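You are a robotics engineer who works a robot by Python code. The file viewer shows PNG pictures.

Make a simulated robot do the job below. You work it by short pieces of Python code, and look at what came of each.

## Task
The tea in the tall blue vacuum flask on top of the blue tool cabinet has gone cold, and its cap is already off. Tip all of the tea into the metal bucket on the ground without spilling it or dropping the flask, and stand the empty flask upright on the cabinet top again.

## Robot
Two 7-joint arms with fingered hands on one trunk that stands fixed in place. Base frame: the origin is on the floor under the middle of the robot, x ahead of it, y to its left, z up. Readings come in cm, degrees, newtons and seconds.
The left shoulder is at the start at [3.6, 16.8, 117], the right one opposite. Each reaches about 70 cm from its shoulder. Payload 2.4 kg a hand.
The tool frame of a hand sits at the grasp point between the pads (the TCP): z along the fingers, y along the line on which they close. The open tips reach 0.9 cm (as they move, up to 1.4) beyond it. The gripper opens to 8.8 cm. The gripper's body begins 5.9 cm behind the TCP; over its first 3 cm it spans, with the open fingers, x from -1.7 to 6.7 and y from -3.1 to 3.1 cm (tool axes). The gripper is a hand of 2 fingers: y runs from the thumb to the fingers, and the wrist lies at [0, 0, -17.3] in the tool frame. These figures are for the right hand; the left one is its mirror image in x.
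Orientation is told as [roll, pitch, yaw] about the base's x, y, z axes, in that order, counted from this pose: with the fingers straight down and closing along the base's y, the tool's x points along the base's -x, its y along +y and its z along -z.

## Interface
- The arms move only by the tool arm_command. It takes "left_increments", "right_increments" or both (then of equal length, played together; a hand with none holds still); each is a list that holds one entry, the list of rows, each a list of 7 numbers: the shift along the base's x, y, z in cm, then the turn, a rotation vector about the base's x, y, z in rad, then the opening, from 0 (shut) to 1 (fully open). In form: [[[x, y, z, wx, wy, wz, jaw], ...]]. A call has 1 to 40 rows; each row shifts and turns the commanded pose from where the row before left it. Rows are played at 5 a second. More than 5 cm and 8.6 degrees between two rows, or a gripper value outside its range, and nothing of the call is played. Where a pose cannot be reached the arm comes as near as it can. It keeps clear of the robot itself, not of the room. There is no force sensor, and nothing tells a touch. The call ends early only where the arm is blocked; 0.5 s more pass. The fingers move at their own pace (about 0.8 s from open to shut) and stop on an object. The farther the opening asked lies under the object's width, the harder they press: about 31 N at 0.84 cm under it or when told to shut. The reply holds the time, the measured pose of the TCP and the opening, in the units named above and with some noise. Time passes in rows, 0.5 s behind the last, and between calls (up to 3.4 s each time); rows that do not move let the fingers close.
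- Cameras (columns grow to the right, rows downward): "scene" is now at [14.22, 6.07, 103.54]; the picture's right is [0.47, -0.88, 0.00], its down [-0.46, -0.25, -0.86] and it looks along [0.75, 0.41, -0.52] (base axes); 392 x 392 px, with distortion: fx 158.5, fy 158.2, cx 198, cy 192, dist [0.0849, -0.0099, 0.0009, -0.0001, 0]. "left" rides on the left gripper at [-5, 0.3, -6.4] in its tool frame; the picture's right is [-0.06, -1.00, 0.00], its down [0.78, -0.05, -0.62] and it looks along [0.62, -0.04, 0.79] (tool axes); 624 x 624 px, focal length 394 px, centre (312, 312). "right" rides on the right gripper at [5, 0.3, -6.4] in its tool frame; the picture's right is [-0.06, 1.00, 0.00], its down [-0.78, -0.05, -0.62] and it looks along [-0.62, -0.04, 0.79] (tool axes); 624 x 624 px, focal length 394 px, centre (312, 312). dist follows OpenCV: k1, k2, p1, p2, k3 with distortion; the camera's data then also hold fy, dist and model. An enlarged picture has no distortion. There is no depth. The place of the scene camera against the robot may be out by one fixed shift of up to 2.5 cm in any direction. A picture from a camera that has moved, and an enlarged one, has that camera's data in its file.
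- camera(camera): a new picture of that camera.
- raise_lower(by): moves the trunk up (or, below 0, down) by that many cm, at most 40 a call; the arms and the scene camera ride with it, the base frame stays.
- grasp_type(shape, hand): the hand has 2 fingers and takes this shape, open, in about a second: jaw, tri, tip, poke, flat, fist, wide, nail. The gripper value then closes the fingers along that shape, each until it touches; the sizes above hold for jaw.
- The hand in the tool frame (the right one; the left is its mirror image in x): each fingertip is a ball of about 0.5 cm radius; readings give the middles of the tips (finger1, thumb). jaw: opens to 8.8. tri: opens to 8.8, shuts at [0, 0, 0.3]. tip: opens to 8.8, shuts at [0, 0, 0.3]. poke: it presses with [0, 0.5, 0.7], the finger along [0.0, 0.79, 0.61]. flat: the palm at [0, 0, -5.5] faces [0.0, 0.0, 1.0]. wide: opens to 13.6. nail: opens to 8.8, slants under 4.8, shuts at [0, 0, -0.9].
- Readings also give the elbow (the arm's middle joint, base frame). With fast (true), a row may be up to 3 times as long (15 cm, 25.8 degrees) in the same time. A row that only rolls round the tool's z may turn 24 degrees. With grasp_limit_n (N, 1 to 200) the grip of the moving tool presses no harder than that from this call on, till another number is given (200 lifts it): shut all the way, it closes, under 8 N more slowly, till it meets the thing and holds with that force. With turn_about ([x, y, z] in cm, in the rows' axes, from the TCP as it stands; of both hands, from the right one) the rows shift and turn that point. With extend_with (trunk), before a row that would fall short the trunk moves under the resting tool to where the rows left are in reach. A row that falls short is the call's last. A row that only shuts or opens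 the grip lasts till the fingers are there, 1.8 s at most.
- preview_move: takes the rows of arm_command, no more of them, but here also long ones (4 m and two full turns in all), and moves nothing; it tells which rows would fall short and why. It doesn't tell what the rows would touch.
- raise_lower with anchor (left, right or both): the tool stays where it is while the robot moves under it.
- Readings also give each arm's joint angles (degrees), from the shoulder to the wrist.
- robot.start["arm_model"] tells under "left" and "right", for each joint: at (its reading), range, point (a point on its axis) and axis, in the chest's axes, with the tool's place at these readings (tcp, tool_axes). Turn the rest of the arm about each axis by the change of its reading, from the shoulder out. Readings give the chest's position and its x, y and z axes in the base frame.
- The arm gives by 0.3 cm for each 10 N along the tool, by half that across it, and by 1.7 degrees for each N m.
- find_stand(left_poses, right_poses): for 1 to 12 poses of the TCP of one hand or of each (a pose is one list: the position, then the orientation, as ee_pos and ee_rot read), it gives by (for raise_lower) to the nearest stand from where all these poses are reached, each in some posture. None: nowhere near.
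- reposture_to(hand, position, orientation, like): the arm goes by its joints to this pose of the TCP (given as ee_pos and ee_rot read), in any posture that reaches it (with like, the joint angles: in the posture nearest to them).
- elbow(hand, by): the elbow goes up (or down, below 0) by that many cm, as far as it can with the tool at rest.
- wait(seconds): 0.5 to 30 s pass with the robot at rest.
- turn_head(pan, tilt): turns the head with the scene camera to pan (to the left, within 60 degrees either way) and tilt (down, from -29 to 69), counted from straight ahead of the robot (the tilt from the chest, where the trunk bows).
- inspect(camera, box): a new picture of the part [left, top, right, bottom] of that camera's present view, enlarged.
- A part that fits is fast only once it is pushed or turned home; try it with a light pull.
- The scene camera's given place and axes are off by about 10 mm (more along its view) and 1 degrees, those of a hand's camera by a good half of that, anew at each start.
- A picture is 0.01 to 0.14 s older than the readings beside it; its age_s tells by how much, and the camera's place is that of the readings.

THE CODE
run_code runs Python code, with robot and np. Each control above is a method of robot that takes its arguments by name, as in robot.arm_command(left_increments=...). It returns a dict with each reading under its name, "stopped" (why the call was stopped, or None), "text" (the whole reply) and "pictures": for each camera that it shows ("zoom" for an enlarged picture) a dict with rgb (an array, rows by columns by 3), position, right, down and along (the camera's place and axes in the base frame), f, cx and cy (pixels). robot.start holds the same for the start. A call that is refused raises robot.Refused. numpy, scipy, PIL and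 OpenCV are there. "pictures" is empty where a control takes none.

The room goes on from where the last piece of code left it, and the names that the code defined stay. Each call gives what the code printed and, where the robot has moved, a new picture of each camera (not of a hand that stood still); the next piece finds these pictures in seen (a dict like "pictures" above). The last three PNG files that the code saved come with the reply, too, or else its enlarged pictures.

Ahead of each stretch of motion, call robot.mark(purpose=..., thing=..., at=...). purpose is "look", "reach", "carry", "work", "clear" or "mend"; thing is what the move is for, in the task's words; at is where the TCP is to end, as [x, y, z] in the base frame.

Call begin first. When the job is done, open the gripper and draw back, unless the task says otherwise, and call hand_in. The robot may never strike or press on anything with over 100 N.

Request:
begin()

```text
The code runs in /workdir/runs/start0.
time: 0.0
left_ee_pos: [27.66, 35.66, 125.62]
left_ee_rot: [0.0, 0.1, 0.0]
left_gripper_width: 8.83
left_shape: jaw
left_fingertips: [[-0.04, 4.83, 0.34], [-0.03, -4.98, 0.3]]
left_joint angles: [7.4, 120.8, 24.3, 93.0, -54.9, 112.6, -73.9]
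left_elbow: [4.98, 39.36, 132.11]
right_ee_pos: [35.65, 3.54, 131.65]
right_ee_rot: [-0.2, 0.0, 0.0]
right_gripper_width: 8.8
right_shape: jaw
right_fingertips: [[0.02, 4.92, 0.41], [0.0, -4.91, 0.27]]
right_joint angles: [141.4, -0.1, -95.2, 50.3, 132.3, -115.0, -32.1]
right_elbow: [22.1, -14.21, 136.97]
trunk travel left (down, up): [-40.0, 45.0]
chest position: [1.81, 0.22, 117.06]
chest axes: [[0.9978, -0.0001, -0.066], [0.0, 1.0, -0.0017], [0.066, 0.0017, 0.9978]]
head pan, tilt: [28.3, 31.0]
at 0 s; pictures: scene, right, left
```

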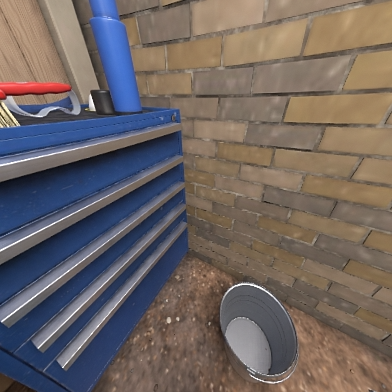

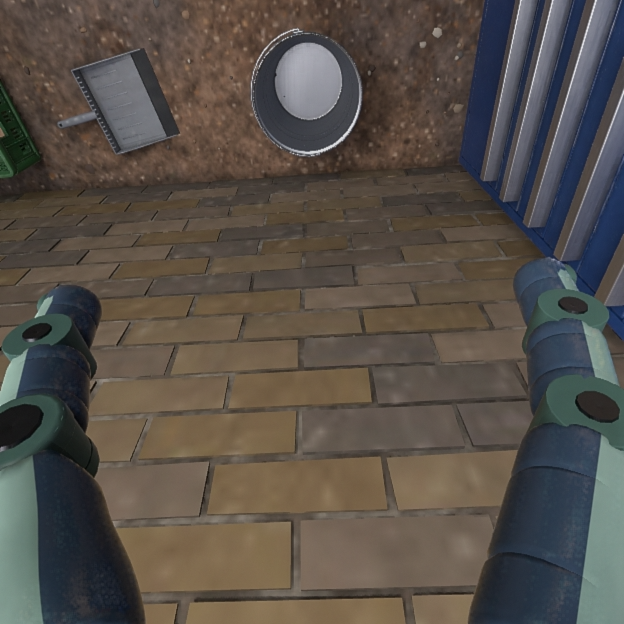

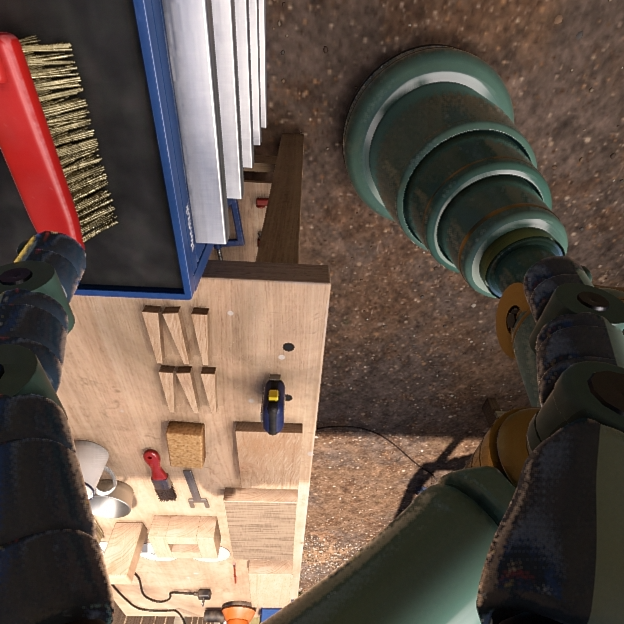

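```python
import json, cv2
from PIL import Image
S=robot.start
for k,v in S.items():
    if k not in('pictures','text'): print(k,v)
for k,p in S['pictures'].items():
    print(k,{a:b for a,b in p.items() if a!='rgb'})
Image.fromarray(S['pictures']['scene']['rgb']).resize((1176,1176),Image.LANCZOS).save('s0.png')
r=robot.inspect(camera='scene',box=[40,0,200,160])
print(r['text'])
z0=r['pictures']['zoom']; print({a:b for a,b in z0.items() if a!='rgb'}, z0['rgb'].shape)
Image.fromarray(z0['rgb']).save('z0.png')
```

```text
stopped None
time 0.0
left_ee_pos [27.66, 35.66, 125.62]
left_ee_rot [0.0, 0.1, 0.0]
left_gripper_width 8.83
left_shape jaw
left_fingertips [[-0.04, 4.83, 0.34], [-0.03, -4.98, 0.3]]
left_joint angles [7.4, 120.8, 24.3, 93.0, -54.9, 112.6, -73.9]
left_elbow [4.98, 39.36, 132.11]
right_ee_pos [35.65, 3.54, 131.65]
right_ee_rot [-0.2, 0.0, 0.0]
right_gripper_width 8.8
right_shape jaw
right_fingertips [[0.02, 4.92, 0.41], [0.0, -4.91, 0.27]]
right_joint angles [141.4, -0.1, -95.2, 50.3, 132.3, -115.0, -32.1]
right_elbow [22.1, -14.21, 136.97]
trunk travel left (down, up) [-40.0, 45.0]
chest position [1.81, 0.22, 117.06]
chest axes [[0.9978, -0.0001, -0.066], [0.0, 1.0, -0.0017], [0.066, 0.0017, 0.9978]]
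head pan, tilt [28.3, 31.0]
arm_model {'left': {'at': [7.45, 120.79, 24.33, 93.03, -54.85, 112.65, -73.92], 'range': [[-66.0, 170.0], [-23.0, 147.0], [-147.0, 147.0], [2.0, 144.0], [-164.0, 164.0], [-115.0, 115.0], [-172.0, 172.0]], 'point': [[1.69, 10.18, 0.04], [1.69, 16.58, 0.05], [1.14, 23.55, 4.18], [2.2, 39.21, 15.11], [9.0, 39.48, 20.11], [23.58, 35.13, 27.64], [23.95, 35.14, 22.15]], 'axis': [[0.0001, -1.0, -0.0017], [0.9912, -0.0001, 0.1323], [0.0678, -0.8582, -0.5089], [0.5119, 0.4677, -0.7206], [-0.8588, 0.2566, -0.4435], [0.2763, 0.9608, 0.0211], [-0.0676, -0.0025, 0.9977]], 'slides': [False, False, False, False, False, False, False], 'tcp': [24.75, 35.17, 10.37], 'tool_axes': [[-0.9977, 0.0, -0.0676], [-0.0001, 1.0, 0.0025], [0.0676, 0.0025, -0.9977]]}, 'right': {'at': [141.41, -0.07, -95.25, 50.32, 132.25, -115.05, -32.15], 'range': [[-66.0, 170.0], [-23.0, 147.0], [-147.0, 147.0], [2.0, 144.0], [-164.0, 164.0], [-115.0, 115.0], [-172.0, 172.0]], 'point': [[1.69, -10.57, 0.01], [1.69, -16.98, 0.0], [6.73, -16.98, 6.35], [18.69, -14.24, 21.02], [23.49, -9.87, 26.42], [31.15, 3.14, 34.18], [31.53, 3.16, 28.69]], 'axis': [[0.0001, -1.0, -0.0017], [0.7832, 0.0011, -0.6217], [0.6217, 0.0, 0.7832], [-0.78, 0.0903, 0.6192], [0.4514, 0.7665, 0.4568], [0.8453, -0.5314, 0.0565], [0.068, 0.0022, -0.9977]], 'slides': [False, False, False, False, False, False, False], 'tcp': [32.33, 3.18, 16.91], 'tool_axes': [[-0.9977, -0.0009, -0.068], [-0.001, 1.0, 0.0022], [0.068, 0.0022, -0.9977]]}}
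scene {'position': array([ 14.22,   6.07, 103.54]), 'right': array([ 4.742e-01, -8.804e-01,  2.000e-04]), 'down': array([-0.4563, -0.2459, -0.8552]), 'along': array([ 0.753 ,  0.4054, -0.5183]), 'f': 158.5, 'cx': 198.0, 'cy': 192.0, 'fy': 158.2, 'dist': array([ 0.0849, -0.0099,  0.0009, -0.0001,  0.    ]), 'model': 'radial', 'age_s': 0.054}
right {'position': array([ 30.67,   4.05, 137.98]), 'right': array([ 0.0627,  0.998 , -0.0013]), 'down': array([ 0.7843, -0.0485,  0.6184]), 'along': array([ 0.6171, -0.0397, -0.7858]), 'f': 394.5, 'cx': 312.0, 'cy': 312.0, 'age_s': 0.025}
left {'position': array([ 32.59,  36.01, 132.08]), 'right': array([ 6.170e-02, -9.981e-01,  5.000e-04]), 'down': array([-0.7837, -0.048 ,  0.6194]), 'along': array([-0.6182, -0.0386, -0.7851]), 'f': 394.5, 'cx': 312.0, 'cy': 312.0, 'age_s': 0.045}
2.62 times; it has an f, cx and cy of its own
{'position': array([ 14.22,   6.07, 103.54]), 'right': array([ 4.742e-01, -8.804e-01,  2.000e-04]), 'down': array([-0.4563, -0.2459, -0.8552]), 'along': array([ 0.753 ,  0.4054, -0.5183]), 'f': 414.7, 'cx': 386.6, 'cy': 466.6, 'age_s': 0.054} (392, 392, 3)
at 0 s; pictures: s0.png, z0.png
```

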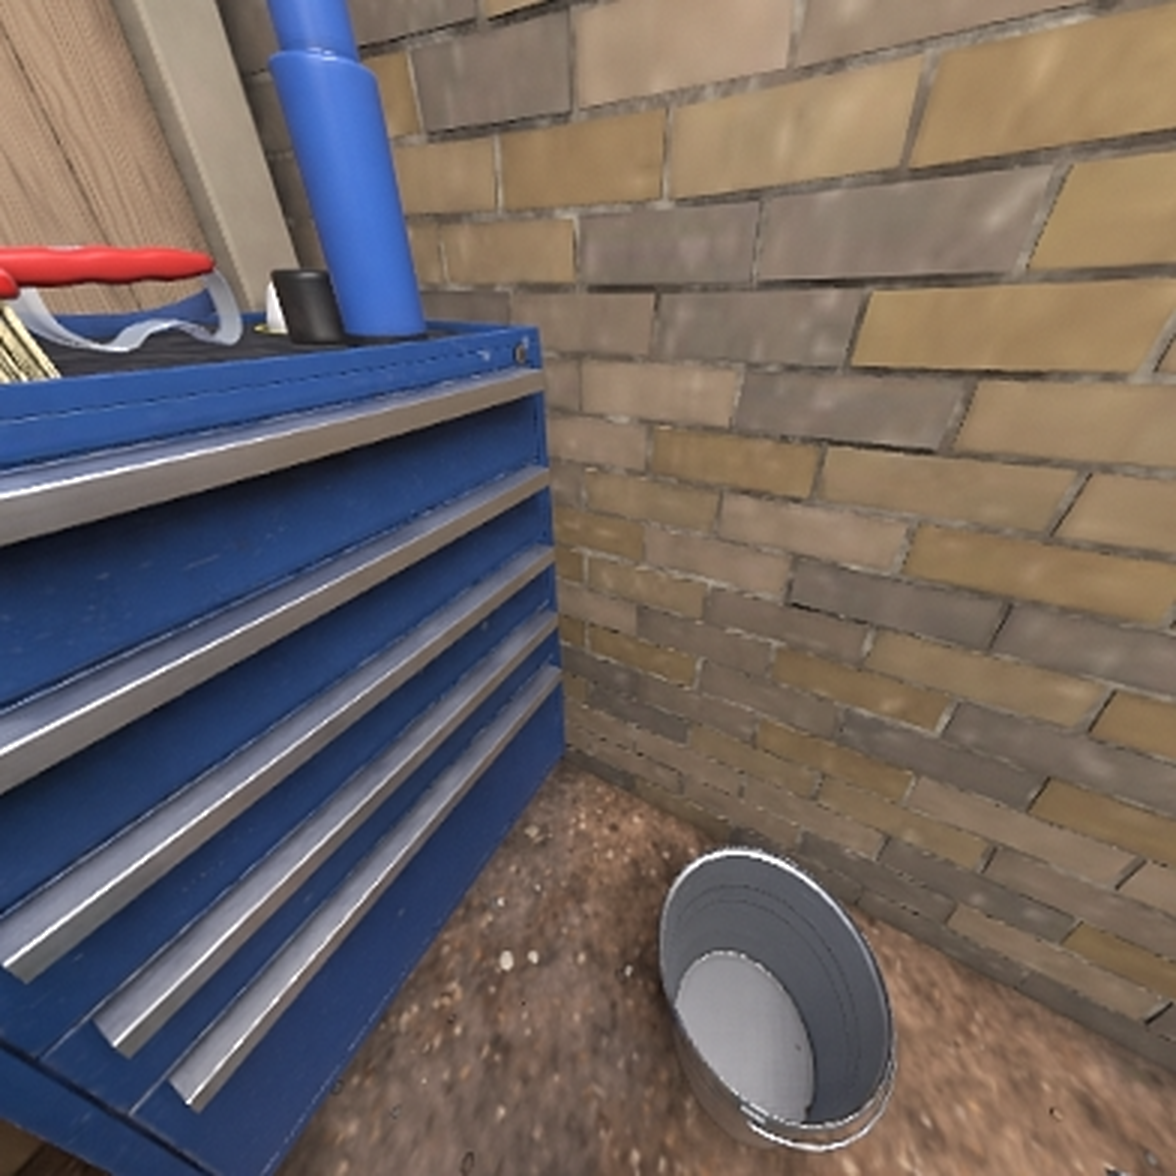

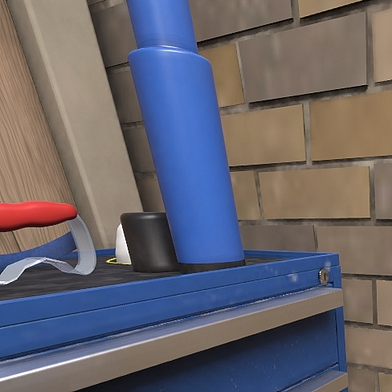

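```python
from scipy.spatial.transform import Rotation as Rot
np.set_printoptions(precision=2,suppress=True,linewidth=160)
def ray(p,u,v):
    if 'dist' in p and p.get('dist') is not None:
        K=np.array([[p['f'],0,p['cx']],[0,p.get('fy',p['f']),p['cy']],[0,0,1.]])
        x,y=cv2.undistortPointsIter(np.array([[[u,v]]],float),K,np.array(p['dist'],float),None,None,(3,100,1e-9))[0,0]
    else:
        x=(u-p['cx'])/p['f']; y=(v-p['cy'])/p['f']
    d=np.array(p['along'])+x*np.array(p['right'])+y*np.array(p['down'])
    return d/np.linalg.norm(d)
def hit(p,u,v,val,ax=2):
    d=ray(p,u,v); o=np.array(p['position']); return o+d*(val-o[ax])/d[ax]
def proj(p,P):
    P=np.atleast_2d(P)-np.array(p['position'])
    c=np.stack([P@p['right'],P@p['down'],P@p['along']],1)
    if 'dist' in p and p.get('dist') is not None:
        K=np.array([[p['f'],0,p['cx']],[0,p.get('fy',p['f']),p['cy']],[0,0,1.]])
        return cv2.projectPoints(c,np.zeros(3),np.zeros(3),K,np.array(p['dist'],float))[0][:,0]
    return np.stack([p['cx']+p['f']*c[:,0]/c[:,2],p['cy']+p['f']*c[:,1]/c[:,2]],1)
def tri(obs):
    A=np.zeros((3,3));b=np.zeros(3)
    for p,u,v in obs:
        d=ray(p,u,v);M=np.eye(3)-np.outer(d,d);A+=M;b+=M@np.array(p['position'])
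    X=np.linalg.solve(A,b)
    return X,[np.linalg.norm(np.cross(X-np.array(p['position']),ray(p,u,v))) for p,u,v in obs]
sc=S['pictures']['scene'];rc=S['pictures']['right'];lc=S['pictures']['left']
print('cab floor corner scene',hit(sc,565/3,752/3,0),hit(sc,270/3,1170/3,0))
print('cab floor right',hit(rc,459,164,0),hit(rc,484,2,0))
print('wall',hit(rc,100,188,0),hit(rc,400,171,0),hit(sc,1170/3,1075/3,0),hit(sc,680/3,820/3,0))
print('stone',tri([(rc,437,32),(sc,506/3,960/3)]),hit(rc,437,32,0),hit(sc,506/3,960/3,0))
for z in (22,25,28,31):
    print(z,[hit(rc,*q,z) for q in [(252,92),(362,92),(307,155),(307,32)]])
print([hit(rc,*q,1) for q in [(275,80),(342,80),(308,120),(308,42)]])
for z in (95,97,99):
    print(z,hit(lc,190,297,z),hit(lc,150,2,z),hit(sc,538/3,327/3,z),hit(sc,0,388/3,z),hit(sc,385/3,340/3,z))
r=robot.inspect(camera='right',box=[230,10,390,170]); zb=r['pictures']['zoom']; Image.fromarray(zb['rgb']).save('zb.png')
r=robot.inspect(camera='scene',box=[80,70,150,140]); zf=r['pictures']['zoom']; Image.fromarray(zf['rgb']).resize((784,784),Image.LANCZOS).save('zf.png')
```

```text
cab floor corner scene [83.61 51.94  0.  ] [10.8  52.85  0.  ]
cab floor right [77.58 51.53  0.  ] [33.72 51.07  0.  ]
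wall [ 78.13 -74.95   0.  ] [78.73 31.49  0.  ] [ 80.35 -54.34   0.  ] [80.65 19.9   0.  ]
stone (array([39.13, 35.76, 11.06]), [np.float64(0.5102061605148913), np.float64(0.5102061605149038)]) [39.71 39.07  0.  ] [42.23 38.74  0.  ]
22 [array([ 48.13, -12.82,  22.  ]), array([49.92, 15.73, 22.  ]), array([64.86,  0.34, 22.  ]), array([36.32,  2.35, 22.  ])]
25 [array([ 47.68, -12.38,  25.  ]), array([49.42, 15.42, 25.  ]), array([63.97,  0.43, 25.  ]), array([36.17,  2.4 , 25.  ])]
28 [array([ 47.23, -11.95,  28.  ]), array([48.92, 15.12, 28.  ]), array([63.09,  0.53, 28.  ]), array([36.03,  2.44, 28.  ])]
31 [array([ 46.78, -11.51,  31.  ]), array([48.42, 14.82, 31.  ]), array([62.21,  0.62, 31.  ]), array([35.88,  2.48, 31.  ])]
[array([48.55, -8.44,  1.  ]), array([49.81, 11.76,  1.  ]), array([60.26,  0.75,  1.  ]), array([39.7 ,  2.17,  1.  ])]
95 [ 4.74 48.47 95.  ] [31.78 47.93 95.  ] [115.01  74.49  95.  ] [29.68 66.93 95.  ] [76.19 78.29 95.  ]
97 [ 6.24 47.8  97.  ] [31.83 47.29 97.  ] [91.41 58.46 97.  ] [26.06 52.68 97.  ] [61.68 61.38 97.  ]
99 [ 7.74 47.13 99.  ] [31.87 46.65 99.  ] [67.8  42.44 99.  ] [22.44 38.43 99.  ] [47.17 44.47 99.  ]
at 0 s; pictures: zb.png, zf.png
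```

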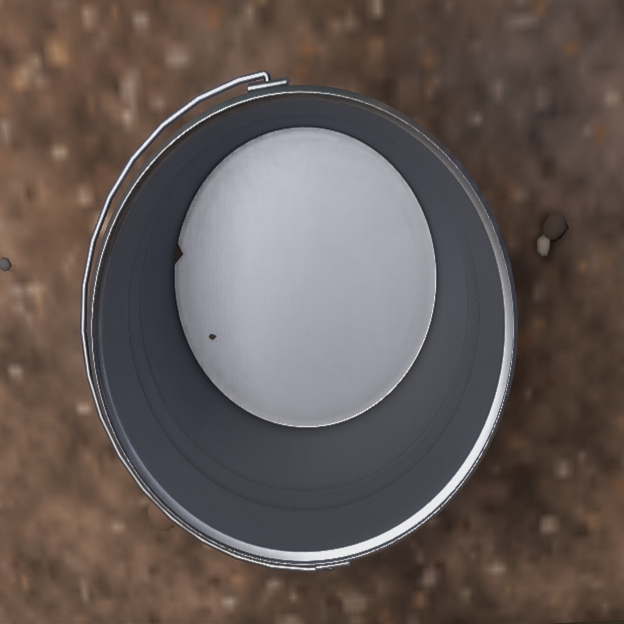

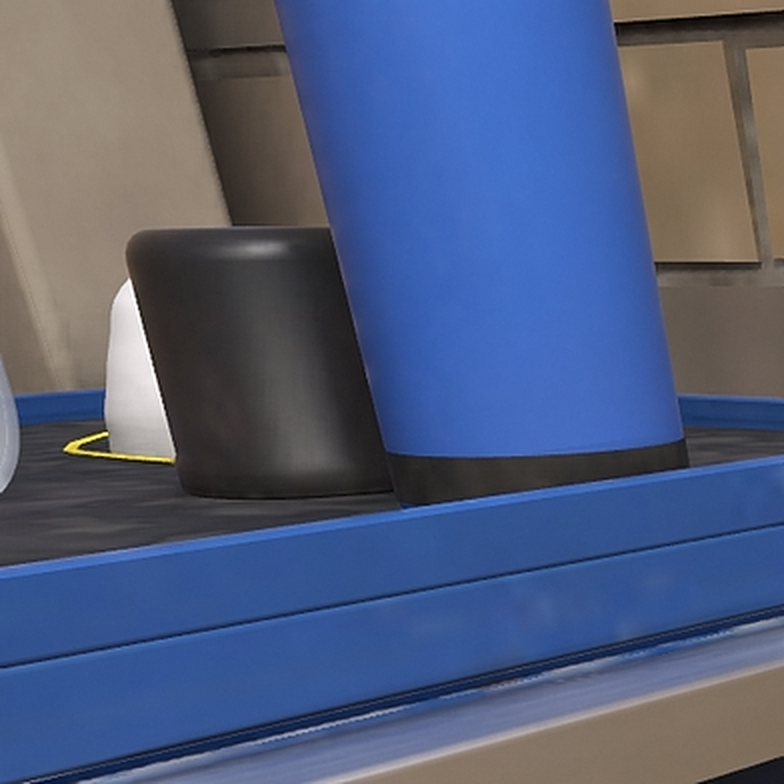

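```python
robot.mark(purpose='look',thing='tall blue vacuum flask',at=S['left_ee_pos'])
r=robot.turn_head(pan=45,tilt=0)
print(r['text'])
r=robot.camera(camera='scene'); sc1=r['pictures']['scene']; print({a:b for a,b in sc1.items() if a!='rgb'})
Image.fromarray(sc1['rgb']).resize((1176,1176),Image.LANCZOS).save('s1.png')
```

```text
time: 1.4
left_ee_pos: [27.67, 35.65, 125.64]
left_ee_rot: [0.0, 0.1, 0.0]
left_gripper_width: 8.83
left_shape: jaw
left_fingertips: [[-0.04, 4.83, 0.34], [-0.03, -4.98, 0.3]]
left_joint angles: [7.4, 120.9, 24.4, 92.9, -54.7, 112.7, -73.9]
left_elbow: [4.98, 39.36, 132.11]
right_ee_pos: [35.68, 3.56, 131.66]
right_ee_rot: [-0.2, 0.1, -0.1]
right_gripper_width: 8.8
right_shape: jaw
right_fingertips: [[0.02, 4.92, 0.41], [0.0, -4.91, 0.27]]
right_joint angles: [141.4, -0.3, -95.3, 50.0, 132.2, -115.2, -32.3]
right_elbow: [21.83, -13.9, 136.86]
trunk travel left (down, up): [-40.0, 45.0]
chest position: [1.81, 0.22, 117.06]
chest axes: [[0.9978, -0.0001, -0.0659], [0.0, 1.0, -0.0017], [0.0659, 0.0017, 0.9978]]
head pan, tilt: [40.2, 0.0]
cut short: leg 1
{'position': array([ 13.23,   8.58, 110.61]), 'right': array([ 0.65, -0.76, -0.  ]), 'down': array([-0., -0., -1.]), 'along': array([ 0.76,  0.65, -0.  ]), 'f': 158.5, 'cx': 198.0, 'cy': 192.0, 'fy': 158.2, 'dist': array([ 0.08, -0.01,  0.  , -0.  ,  0.  ]), 'model': 'radial', 'age_s': 0.044}
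at 1 s; pictures: scene, s1.png
```

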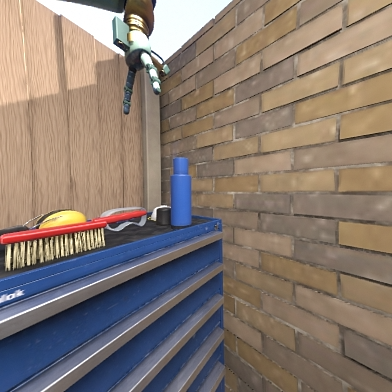

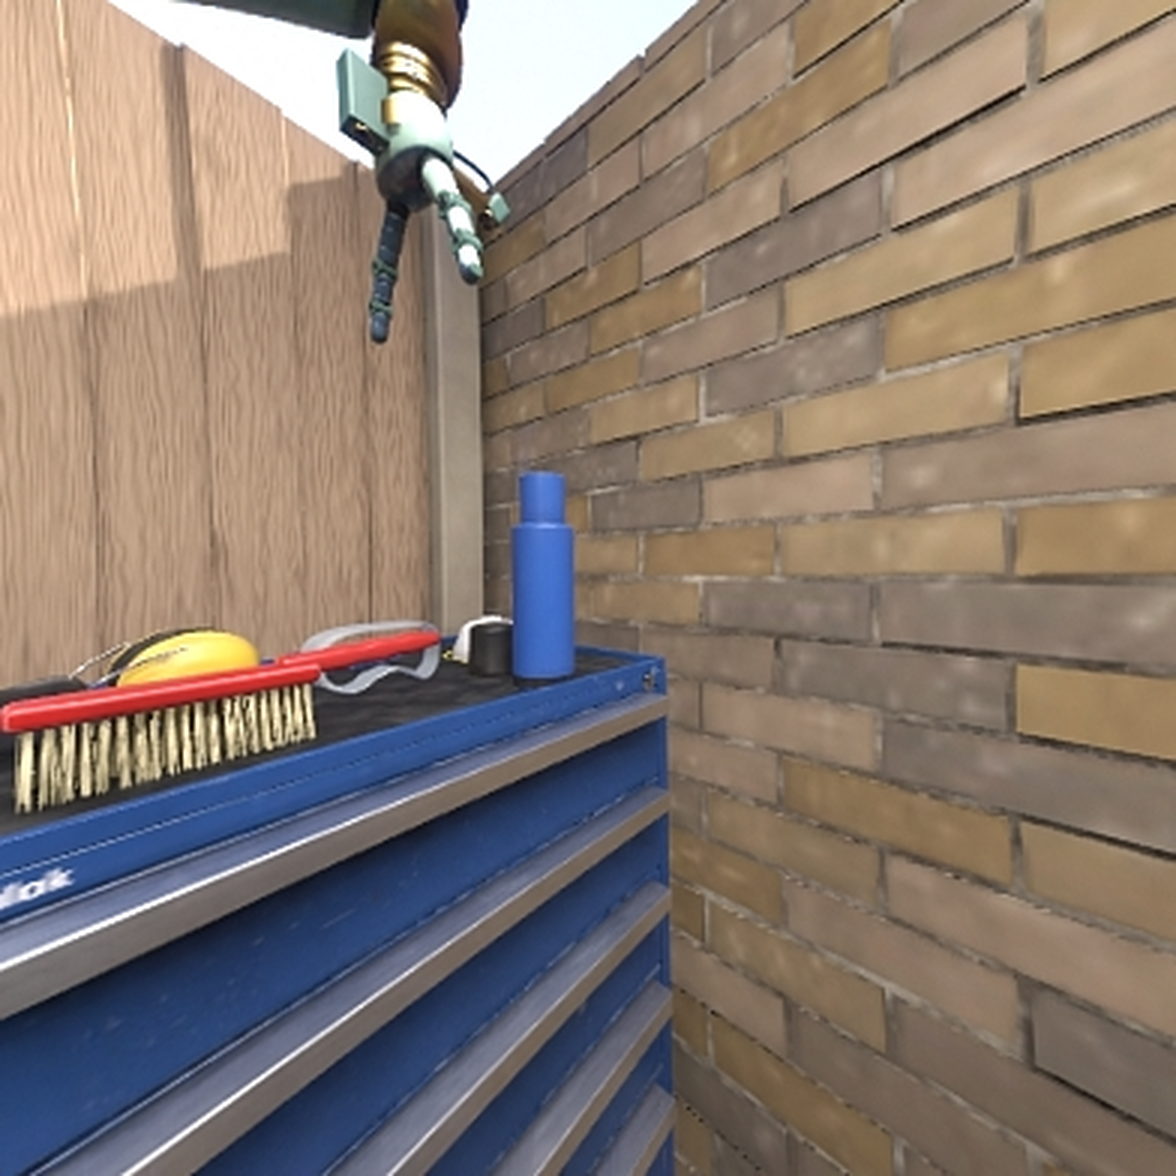

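```python
r=robot.inspect(camera='scene',box=[140,150,225,235]); z1=r['pictures']['zoom']; Image.fromarray(z1['rgb']).resize((1176,1176),Image.LANCZOS).save('z1.png')
print({a:b for a,b in z1.items() if a!='rgb'})
Image.fromarray(z0['rgb']).resize((1176,1176),Image.LANCZOS).save('z0.png')
print(np.array(sc1['along']).tolist(),np.array(sc1['right']).tolist(),np.array(sc1['down']).tolist())
```

```text
{'position': array([ 13.23,   8.58, 110.61]), 'right': array([ 0.65, -0.76, -0.  ]), 'down': array([-0., -0., -1.]), 'along': array([ 0.76,  0.65, -0.  ]), 'f': 734.8, 'cx': 266.3, 'cy': 193.7, 'age_s': 0.044}
[0.7641, 0.6451, -0.0028] [0.6451, -0.7641, -0.0004] [-0.0024, -0.0015, -1.0]
at 1 s; pictures: z1.png, z0.png
```

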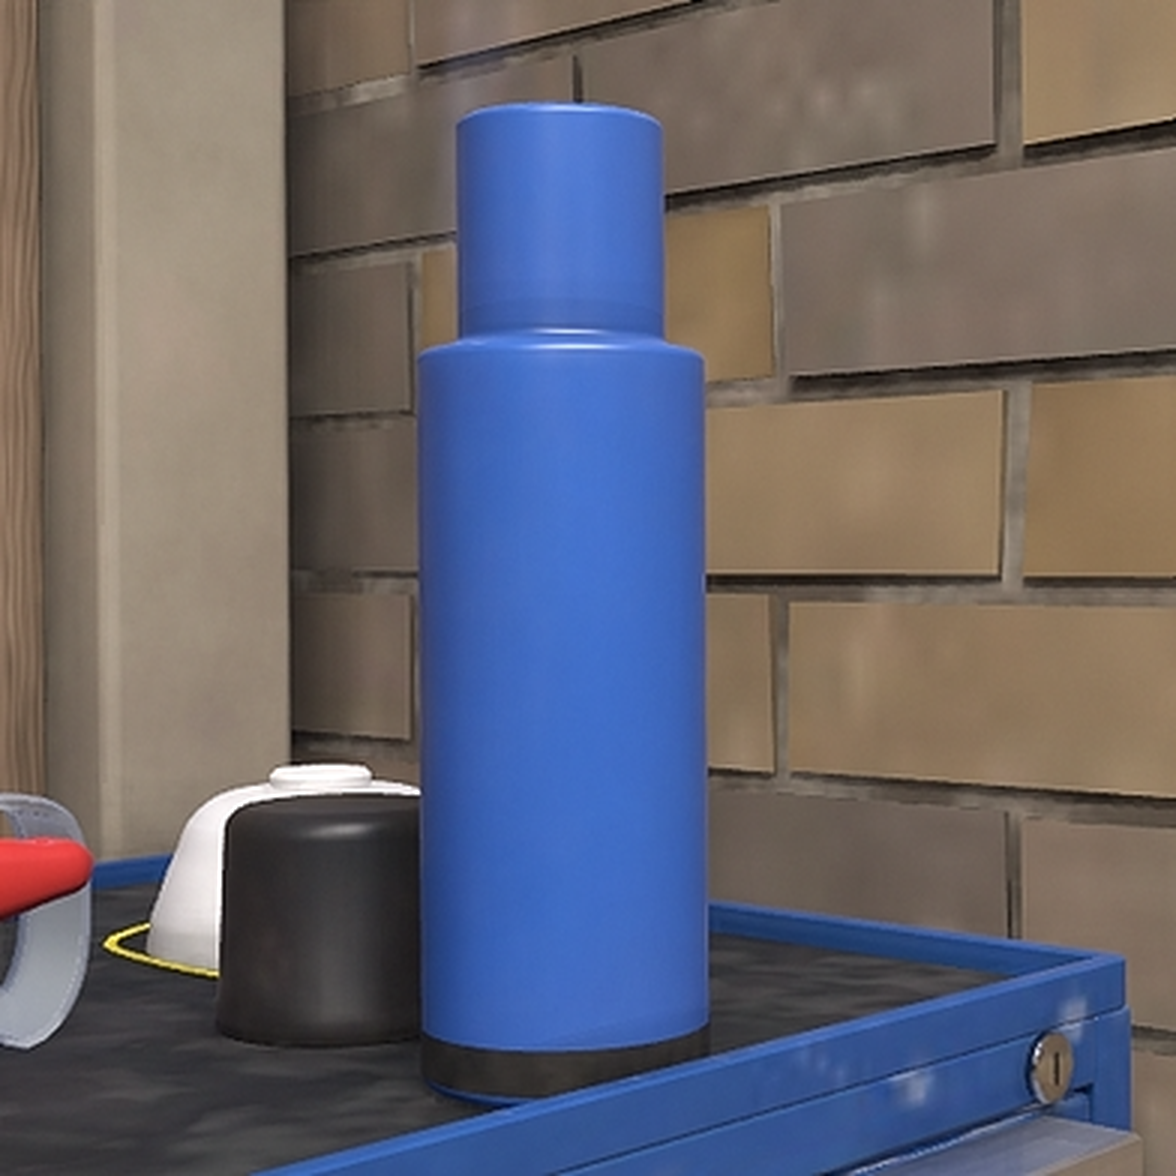

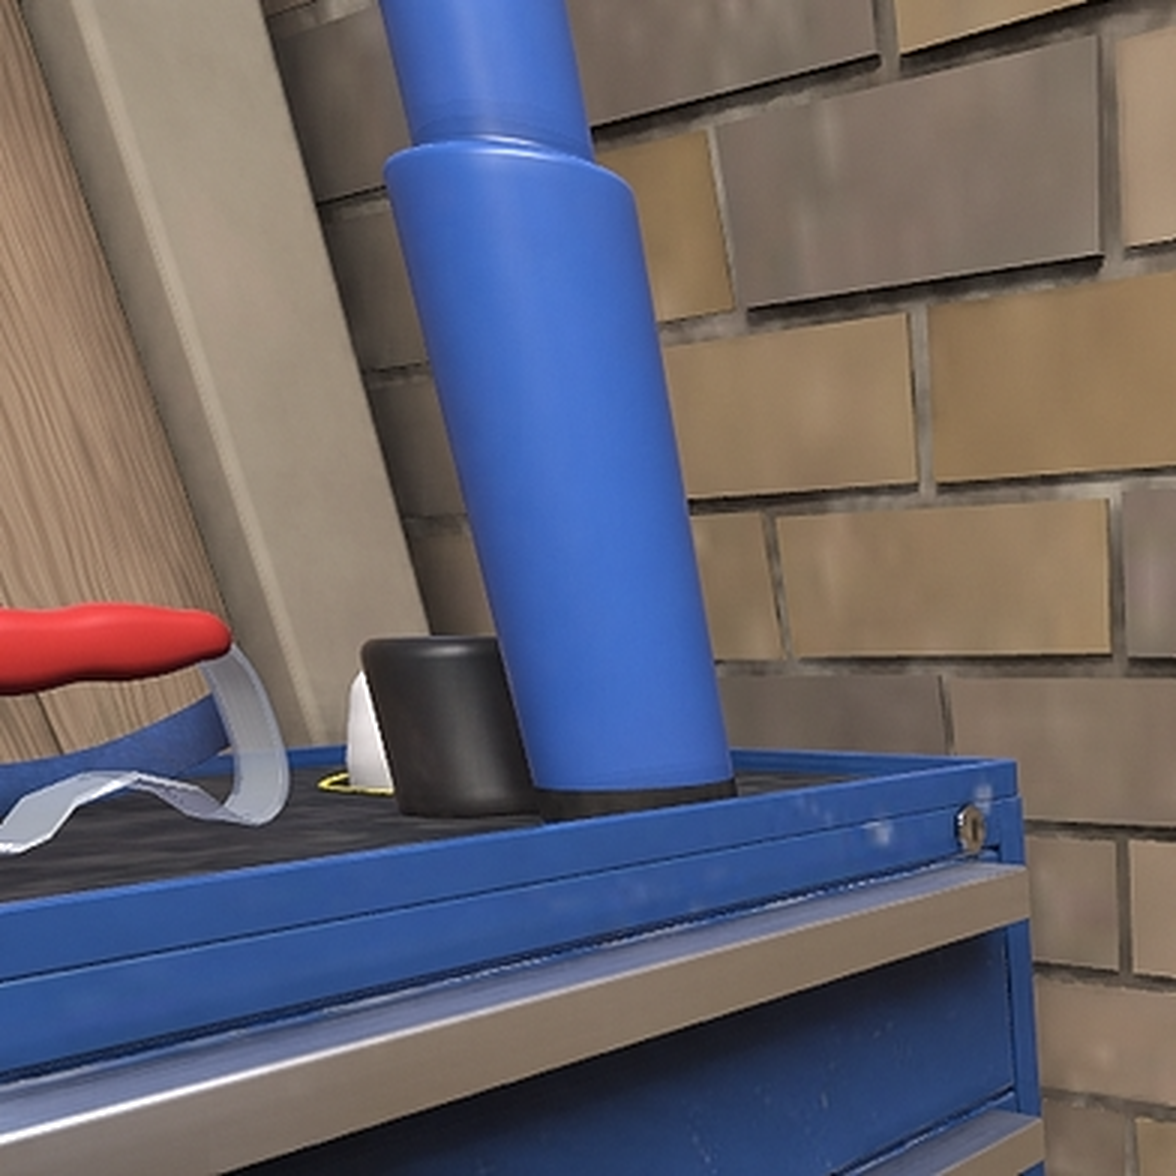

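```python
def T(a,b): return tri([(z0,a[0]/3,a[1]/3),(z1,b[0]/3,b[1]/3)])
print('corner',T((1016,762),(1125,957)))
print('lock',T((974,830),(1056,1068)))
print('band front',T((634,789),(566,1050)))
print('shoulder front',T((505,150),(562,346)))
print('brick',T((1100,262),(997,147)),T((1108,655),(1002,575)))
print('cap top',T((425,648),(335,822)))
# bearings of flask edges
for p,pts in ((z1,[(421,700),(708,700),(458,200),(663,200)]),(z0,[(460,500),(690,500)])):
    a=[np.degrees(np.arctan2(*ray(p,u/3,v/3)[[1,0]])) for u,v in pts]; print(a)
for z in (96.5,97,97.5,98):
    print(z,'rim',hit(z1,1125/3,957/3,z),hit(z1,290/3,1173/3,z),hit(sc1,2/3,842/3,z),hit(lc,190,297,z),hit(lc,146,2,z))
    print('  flask foot front',hit(z1,520/3,1106/3,z-1.2))
# left hand fingertips in scene
def Rt(rot):
    return Rot.from_euler('xyz',rot,degrees=True).as_matrix()@np.diag([-1.,1,-1])
P=np.array(r.get('left_ee_pos',[27.67,35.65,125.64]))
for t in ([-0.04,4.83,0.34],[-0.03,-4.98,0.3]):
    print(proj(sc1,P+Rt([0,0,0])@np.array(t))*3)
```

```text
corner (array([72.06, 45.18, 98.65]), [np.float64(0.16685395105845244), np.float64(0.16685395105843584)])
lock (array([67.51, 44.72, 96.04]), [np.float64(0.16582099303896697), np.float64(0.16582099303896522)])
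band front (array([50.1 , 47.3 , 99.07]), [np.float64(0.18944555865289178), np.float64(0.18944555865291043)])
shoulder front (array([ 49.16,  46.39, 115.94]), [np.float64(0.15291981866411955), np.float64(0.15291981866412235)])
brick (array([ -9.15,  -7.41, 101.75]), [np.float64(3.4941443294376677), np.float64(3.494144329437621)]) (array([-19.16, -13.74, 107.18]), [np.float64(3.438766346712183), np.float64(3.438766346712178)])
cap top (array([ 50.17,  56.77, 103.71]), [np.float64(0.552709500976099), np.float64(0.5527095009761026)])
[np.float64(49.90340535828944), np.float64(42.53599688613757), np.float64(48.95591150450833), np.float64(43.69522328425745)]
[np.float64(52.87816995268954), np.float64(45.37011566808156)]
96.5 rim [83.15 51.86 96.5 ] [45.2 51.3 96.5] [14.28 50.4  96.5 ] [ 5.87 47.97 96.5 ] [31.8  47.73 96.5 ]
  flask foot front [56.57 55.71 95.3 ]
97 rim [80.67 50.33 97.  ] [44.07 49.78 97.  ] [14.24 48.91 97.  ] [ 6.24 47.8  97.  ] [31.81 47.57 97.  ]
  flask foot front [55.16 54.17 95.8 ]
97.5 rim [78.19 48.79 97.5 ] [42.94 48.27 97.5 ] [14.2  47.43 97.5 ] [ 6.62 47.63 97.5 ] [31.82 47.4  97.5 ]
  flask foot front [53.74 52.63 96.3 ]
98 rim [75.71 47.26 98.  ] [41.8  46.76 98.  ] [14.17 45.95 98.  ] [ 6.99 47.47 98.  ] [31.83 47.24 98.  ]
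  flask foot front [52.33 51.09 96.8 ]
[[359.75 346.55]]
[[447.07 288.8 ]]
at 1 s; pictures: none, as the robot has not moved
```

```python
print('bench leg foot',hit(lc,303,133,0),hit(lc,279,133,0))
for z in (80,85,90): print(z,hit(lc,329,266,z),hit(lc,329,282,z),hit(lc,300,590,z))
for z in (90,92,94): print('handle',z,hit(lc,226,243,z),hit(lc,206,2,z))
AM=S['arm_model']
def fk(q,hand='left',chest=(1.81,0.22,117.06),A=np.array(S['chest axes'])):
    m=AM[hand]; R=np.eye(3); t=np.zeros(3); pts=[]
    for i in range(7):
        p=np.array(m['point'][i]); a=np.array(m['axis'][i]); a=a/np.linalg.norm(a)
        pts.append(R@p+t)
        Ri=Rot.from_rotvec(a*np.radians(q[i]-m['at'][i])).as_matrix()
        t=R@(p-Ri@p)+t; R=R@Ri
    tcp=R@np.array(m['tcp'])+t; Rt_=R@np.array(m['tool_axes']).T
    c=np.array(chest)
    return c+A.T@tcp, A.T@Rt_, np.array([c+A.T@p for p in pts])
print(fk(S['left_joint angles']))
def eul(R): return Rot.from_matrix(R@np.diag([-1.,1,-1])).as_euler('xyz',degrees=True)
def side(yaw,roll=0,pitch=0):
    return Rot.from_euler('z',yaw,degrees=True).as_matrix()@Rot.from_euler('y',pitch,degrees=True).as_matrix()@Rot.from_euler('x',roll,degrees=True).as_matrix()@np.array([[0,0,1.],[0,1,0],[-1,0,0]])
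print(side(0),np.linalg.det(side(0)))
r=robot.inspect(camera='scene',box=[85,0,205,120]); Image.fromarray(r['pictures']['zoom']['rgb']).resize((784,784),Image.LANCZOS).save('hand.png'); zh=r['pictures']['zoom']
R0=Rt([0,0.1,0]); P0=np.array([27.67,35.65,125.64])
rv=Rot.from_matrix(side(42)@R0.T).as_rotvec()
d=np.array([43.,43.5,109])-P0
r=robot.preview_move(left_increments=[[list(d)+list(rv)+[1],[11,10,-1,0,0,0,1]]])
print({k:v for k,v in r.items()})
```

```text
bench leg foot [-0.12 36.75  0.  ] [-0.58 44.27  0.  ]
80 [ 0.75 31.39 80.  ] [-2.2  31.13 80.  ] [-142.54   29.73   80.  ]
85 [ 3.81 31.84 85.  ] [ 1.14 31.6  85.  ] [-125.73   30.33   85.  ]
90 [ 6.86 32.28 90.  ] [ 4.48 32.07 90.  ] [-108.91   30.93   90.  ]
handle 90 [ 9.3  44.83 90.  ] [31.96 44.85 90.  ]
handle 92 [10.41 44.41 92.  ] [31.99 44.43 92.  ]
handle 94 [11.51 44.   94.  ] [32.02 44.01 94.  ]
(array([ 27.22,  35.43, 125.69]), array([[-1., -0.,  0.],
       [-0.,  1.,  0.],
       [-0.,  0., -1.]]), array([[  3.5 ,  10.4 , 116.97],
       [  3.5 ,  16.8 , 116.97],
       [  3.23,  23.78, 121.12],
       [  5.02,  39.45, 131.93],
       [ 12.14,  39.74, 136.46],
       [ 27.19,  35.41, 143.  ],
       [ 27.2 ,  35.41, 137.5 ]]))
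[[ 0.  0.  1.]
 [ 0.  1.  0.]
 [-1.  0.  0.]] 1.0
{'stopped': None, 'text': 'left hand would fall short: row 1, 2 (row 1: joint 5 at its end (1 is at the shoulder); short by 4.3 cm and 17.0 degrees; another posture of the arm reaches the last pose; with extend_with the robot looks for a place from which the rows are in reach)\nleft fingertips at the last pose, as now bent (base frame): [[50.7, 57.2, 108.1], [57.4, 49.8, 108.1]]', 'left hand would fall short': 'row 1, 2 (row 1: joint 5 at its end (1 is at the shoulder); short by 4.3 cm and 17.0 degrees; another posture of the arm reaches the last pose; with extend_with the robot looks for a place from which the rows are in reach)', 'left fingertips at the last pose, as now bent (base frame)': [[50.7, 57.2, 108.1], [57.4, 49.8, 108.1]], 'pictures': {}}
at 1 s; pictures: scene, hand.png
```

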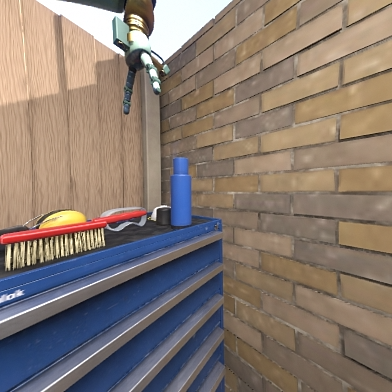

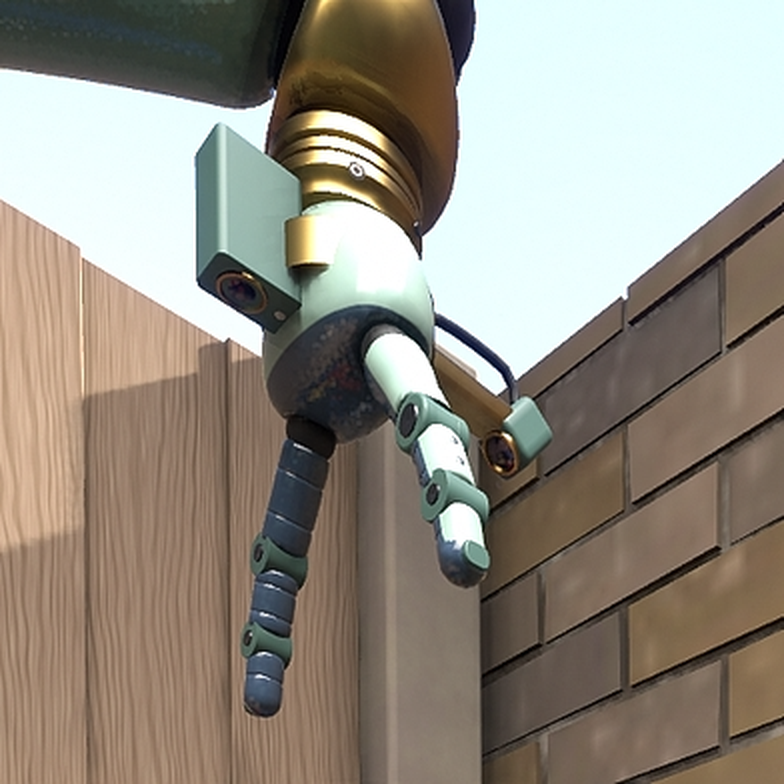

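```python
from scipy.optimize import least_squares
rng=np.array(AM['left']['range'])
def ik(P,R,q0,dz=0,elb=None,w=0.002,we=0.02):
    q0=np.clip(np.array(q0,float),rng[:,0]+1e-3,rng[:,1]-1e-3)
    def f(q):
        p,Rr,pts=fk(q,chest=(1.81,0.22,117.06+dz))
        e=[p-P,30*Rot.from_matrix(Rr@R.T).as_rotvec(),w*(q-q0)]
        if elb is not None: e.append(we*(pts[3]-elb))
        return np.concatenate(e)
    s=least_squares(f,q0,bounds=(rng[:,0],rng[:,1]))
    p,Rr,pts=fk(s.x,chest=(1.81,0.22,117.06+dz))
    return s.x,np.linalg.norm(s.fun[:6]),pts
np.random.seed(0)
def sols(P,R,dz,elb,n=14):
    out=[]
    for i in range(n):
        q0=np.random.uniform(rng[:,0],rng[:,1])
        q,e,pts=ik(np.array(P,float),R,q0,dz,elb=np.array(elb,float),w=0.0,we=0.03)
        if e<0.2 and not any(np.abs(q-o[0]).max()<5 for o in out): out.append((q,pts[3]))
    for o in out: print('  ',o[0].round(0),o[1].round(1))
    return out
print('grasp'); g=sols([54.3,53.8,108],side(42),0,[20,22,95])
print('pre'); g=sols([43,43.5,109],side(42),0,[15,22,92])
for roll in (0,90,160):
    print('pour',roll); sols([48,15 if roll<100 else 7,40 if roll<100 else 46],side(0,roll),-40,[12,27,52])
# finger geometry from right cam in tool frame
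camT=dict(position=np.array([5,0.3,-6.4]),right=np.array([-0.06,1,0]),down=np.array([-0.78,-0.05,-0.62]),along=np.array([-0.62,-0.04,0.79]),f=394.5,cx=312,cy=312)
for n,(u,v),x in [('dip',(573,305),.75),('pip',(597,405),.85),('dip2',(36,331),.75),('pip2',(15,425),.85),('tip',(545,285),0),('in1',(526,350),0),('in2',(520,450),0),('in3',(487,560),0),('in4',(470,622),0)]:
    print(n,hit(camT,u,v,x,0))
```

```text
grasp
   [  70.    3.   74.   66. -164.   23. -166.] [ 28.4  20.8 106.9]
   [ 50.  17.  36.  66. -13. -22.  88.] [ 23.3  26.4 100.9]
   [  64.   63.  -63.   66.  -18.  -43. -172.] [ 16.6  39.8 110.9]
pre
   [ 22.   8.  29. 118. 164.  48. -81.] [14.1 21.9 92.5]
   [ 22.   7.  30. 118. -16. -48.  98.] [14.3 21.6 92.5]
   [  33.   82.  -42.  118.  -15.  -76. -172.] [  8.1  43.3 112.9]
   [ -66.   97.   50.  118.  -11.  -78. -161.] [  9.4  43.3 117.3]
pour 0
   [ 20.  24. -51.  69.  89.  42.  40.] [12.2 26.  52.9]
   [  20.   24.  -51.   69.  -91.  -42. -140.] [12.2 26.  52.9]
   [  7.  -6.   5.  69. 164. -18. -81.] [ 7.8 14.2 50.2]
pour 90
   [ 20.  24. -51.  69.  89.  42. -50.] [12.2 26.  52.9]
   [   7.   -6.    5.   69.  164.  -18. -171.] [ 7.8 14.2 50.2]
   [ 20.  24. -51.  69. -91. -42. 130.] [12.2 26.  52.9]
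pour 160
   [ 23.  20. -56.  84. -71. -49.  34.] [13.6 24.1 52.8]
   [  23.   20.  -56.   84.  109.   49. -146.] [13.6 24.1 52.8]
dip [ 0.75  4.4  -1.13]
pip [ 0.85  3.59 -3.25]
dip2 [ 0.75 -4.82 -1.15]
pip2 [ 0.85 -3.9  -3.22]
tip [0.   4.9  0.51]
in1 [ 0.    3.72 -1.38]
in2 [ 0.    2.84 -3.3 ]
in3 [ 0.    1.94 -4.64]
in4 [ 0.    1.58 -5.2 ]
at 1 s; pictures: none, as the robot has not moved
```

```python
qs=np.array([7.4,120.9,24.4,92.9,-54.7,112.7,-73.9])
F0=np.array([53.5,53.0])
yaw=42; u=np.array([np.cos(np.radians(yaw)),np.sin(np.radians(yaw)),0])
for back,z in ((13,110),):
    Ppre=np.array([*F0,z])-u*back
    qp,e,pts=ik(Ppre,side(yaw),[22,7,30,118,-16,-48,98],elb=np.array([15,23,92.]))
    print(Ppre,qp,e,pts[3],eul(side(yaw)))
    for s in np.linspace(0,1,11):
        p,R,pts=fk(qs+(qp-qs)*s)
        print(round(s,1),'tcp',p,'z',R[:,2],'cam',p+R@np.array([-6.7,0,-6.4]),'wrist',pts[5],'elb',pts[3])
print(robot.find_stand(left_poses=[[54,53.5,108,*eul(side(42))],[*Ppre,*eul(side(42))]])['text'])
print(robot.find_stand(left_poses=[[48,15,42,*eul(side(0))],[48,17,35,*eul(side(0,90))],[48,8,43,*eul(side(0,160))]])['text'])
```

```text
solution.py:74: UserWarning: Gimbal lock detected. Setting third angle to zero since it is not possible to uniquely determine all angles.
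[ 43.84  44.3  110.  ] [ 24.38  10.38  28.72 115.31 -15.45 -49.15  98.92] 0.000333128858926524 [15.09 22.98 93.16] [ 42. -90.   0.]
0.0 tcp [ 27.19  35.37 125.78] z [ 0. -0. -1.] cam [ 33.88  35.38 132.19] wrist [ 27.16  35.38 143.09] elb [  5.01  39.43 131.97]
0.1 tcp [ 31.18  33.24 123.85] z [ 0.26 -0.32 -0.91] cam [ 35.86  37.16 130.82] wrist [ 26.72  38.74 139.64] elb [  4.99  41.85 127.43]
0.2 tcp [ 34.58  31.06 124.34] z [ 0.47 -0.59 -0.66] cam [ 37.11  38.59 129.12] wrist [ 26.52  41.24 135.8 ] elb [  5.3   43.35 122.54]
0.3 tcp [ 37.06  30.06 126.64] z [ 0.61 -0.74 -0.29] cam [ 37.89  39.28 126.96] wrist [ 26.56  42.84 131.74] elb [  5.92  43.88 117.48]
0.4 tcp [ 38.59  30.99 129.55] z [ 0.68 -0.73  0.11] cam [ 38.43  38.94 124.8 ] wrist [ 26.84  43.56 127.65] elb [  6.84  43.4  112.46]
0.5 tcp [ 39.38  33.93 131.7 ] z [ 0.7  -0.55  0.46] cam [ 38.81  37.79 123.29] wrist [ 27.32  43.42 123.69] elb [  8.02  41.95 107.68]
0.6 tcp [ 39.8   38.22 131.89] z [ 0.68 -0.25  0.69] cam [ 38.97  36.58 122.81] wrist [ 27.97  42.49 119.99] elb [  9.4   39.57 103.34]
0.7 tcp [ 40.28  42.71 129.45] z [0.67 0.11 0.74] cam [ 38.89  36.24 122.96] wrist [ 28.72  40.85 116.69] elb [10.9  36.35 99.59]
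0.8 tcp [ 41.12  45.96 124.41] z [0.67 0.43 0.61] cam [ 38.72  37.19 122.68] wrist [ 29.52  38.6  113.88] elb [12.41 32.41 96.57]
0.9 tcp [ 42.38  46.75 117.52] z [0.7  0.63 0.34] cam [ 38.71  38.9  120.79] wrist [ 30.29  35.85 111.64] elb [13.84 27.9  94.41]
1.0 tcp [ 43.84  44.3  110.  ] z [0.74 0.67 0.  ] cam [ 39.08  40.02 116.7 ] wrist [ 30.98  32.72 110.  ] elb [15.09 22.98 93.16]
by: -10.0
by: -40.0
at 1 s; pictures: scene
```

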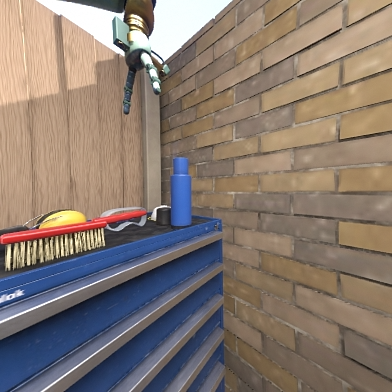

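```python
for P,y in (([54,53.5,108],42),(list(Ppre),42),([54,53.5,112],42),([54,53.5,108],35),([54,53.5,108],50),([45,46,110],35),([45,46,110],42),([46,30,110],20)):
    print(P,y,robot.find_stand(left_poses=[[*P,0,-90,y]])['text'])
```

```text
[54, 53.5, 108] 42 by: -10.0
[np.float64(43.83911726879387), np.float64(44.30130211733484), np.float64(110.0)] 42 by: 0.0
[54, 53.5, 112] 42 by: -10.0
[54, 53.5, 108] 35 by: -10.0
[54, 53.5, 108] 50 by: -10.0
[45, 46, 110] 35 by: 0.0
[45, 46, 110] 42 by: 0.0
[46, 30, 110] 20 by: 0.0
at 1 s; pictures: scene
```

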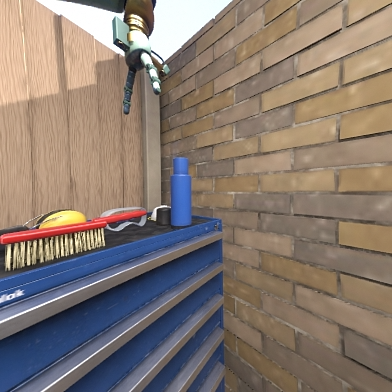

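```python
robot.mark(purpose='reach',thing='tall blue vacuum flask',at=[54,53.5,108])
r=robot.reposture_to(hand='left',position=[float(x) for x in Ppre],orientation=[0,-90,42],like=[float(x) for x in qp])
print(r['text']); last=r
```

```text
time: 7.5
left_ee_pos: [43.84, 44.37, 110.06]
left_ee_rot: [-78.8, -89.9, 121.1]
left_gripper_width: 8.84
left_shape: jaw
left_fingertips: [[-0.04, 4.83, 0.34], [-0.03, -4.98, 0.3]]
left_joint angles: [95.0, -23.5, 106.1, 116.7, 17.3, -53.0, -17.9]
left_elbow: [29.44, 8.43, 116.58]
right_ee_pos: [35.58, 3.56, 131.8]
right_ee_rot: [-0.2, 0.1, -0.1]
right_gripper_width: 8.8
right_shape: jaw
right_fingertips: [[0.02, 4.92, 0.41], [-0.08, -4.95, 0.28]]
right_joint angles: [141.7, -0.5, -95.1, 49.5, 132.3, -115.6, -32.3]
right_elbow: [21.9, -13.85, 136.79]
trunk travel left (down, up): [-40.0, 45.0]
chest position: [2.01, 0.03, 116.94]
chest axes: [[0.9977, 0.0, -0.0678], [0.0, 1.0, -0.0006], [0.0678, 0.0006, 0.9977]]
head pan, tilt: [40.2, 0.0]
at 7 s; pictures: scene, left
```

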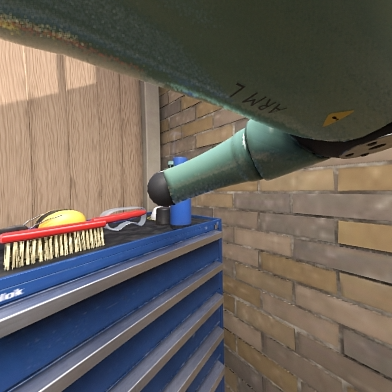

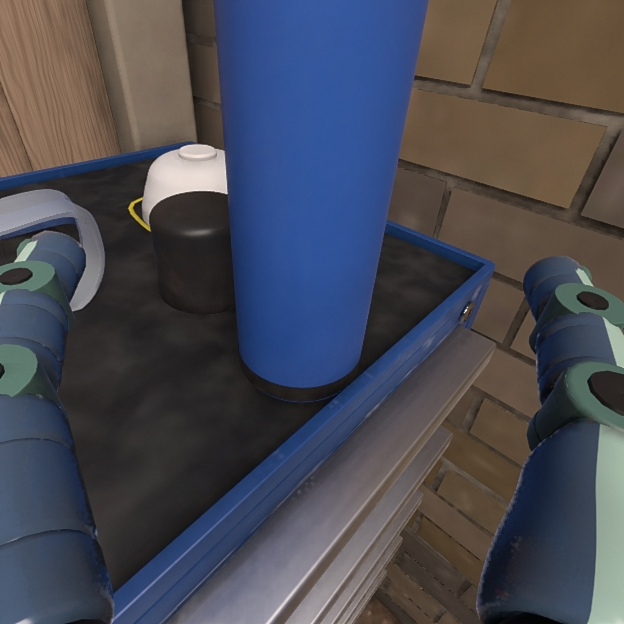

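```python
l1=seen['left']; print({a:(np.round(b,4).tolist() if isinstance(b,np.ndarray) else b) for a,b in l1.items() if a!='rgb'})
Image.fromarray(l1['rgb']).resize((1248,1248),Image.LANCZOS).save('l1.png')
r=robot.inspect(camera='left',box=[220,280,380,440]); zl=r['pictures']['zoom']; Image.fromarray(zl['rgb']).save('zl.png')
r=robot.inspect(camera='left',box=[420,230,520,330]); zc=r['pictures']['zoom']; Image.fromarray(zc['rgb']).save('zc.png')
im=l1['rgb'].astype(float)
def edges(im,v,u0,u1):
    b=im[v,:,2]-0.5*(im[v,:,0]+im[v,:,1])
    m=np.where(b[u0:u1]>14)[0]+u0
    return m[0]-0.5,m[-1]+0.5
E=[]
for v in (5,30,60,90,120,260,290,320,345):
    a,b=edges(im,v,205,440 if v<200 else 395); E.append((v,a,b))
    A=[np.degrees(np.arctan2(*ray(l1,x+.5,v+.5)[[1,0]])) for x in (a,b)]
    print(v,a,b,np.round(A,2),round(np.mean(A),2),round(A[0]-A[1],2))
```

```text
{'position': [38.8, 40.38, 115.16], 'right': [0.6701, -0.7393, 0.0666], 'down': [-0.4234, -0.4544, -0.7838], 'along': [0.6097, 0.497, -0.6176], 'f': 394.5, 'cx': 312.0, 'cy': 312.0, 'age_s': 0.036}
5 213.5 427.5 [53.24 29.12] 41.18 24.12
30 215.5 422.5 [53.21 29.13] 41.17 24.08
60 217.5 416.5 [53.21 29.14] 41.18 24.07
90 220.5 410.5 [53.1  29.16] 41.13 23.94
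120 222.5 405.5 [53.1  29.05] 41.07 24.05
260 231.5 379.5 [53.16 28.79] 40.98 24.37
290 233.5 373.5 [53.17 28.79] 40.98 24.38
320 235.5 367.5 [53.17 28.79] 40.98 24.39
345 237.5 394.5 [53.12 22.97] 38.04 30.15
at 7 s; pictures: l1.png, zl.png, zc.png
```

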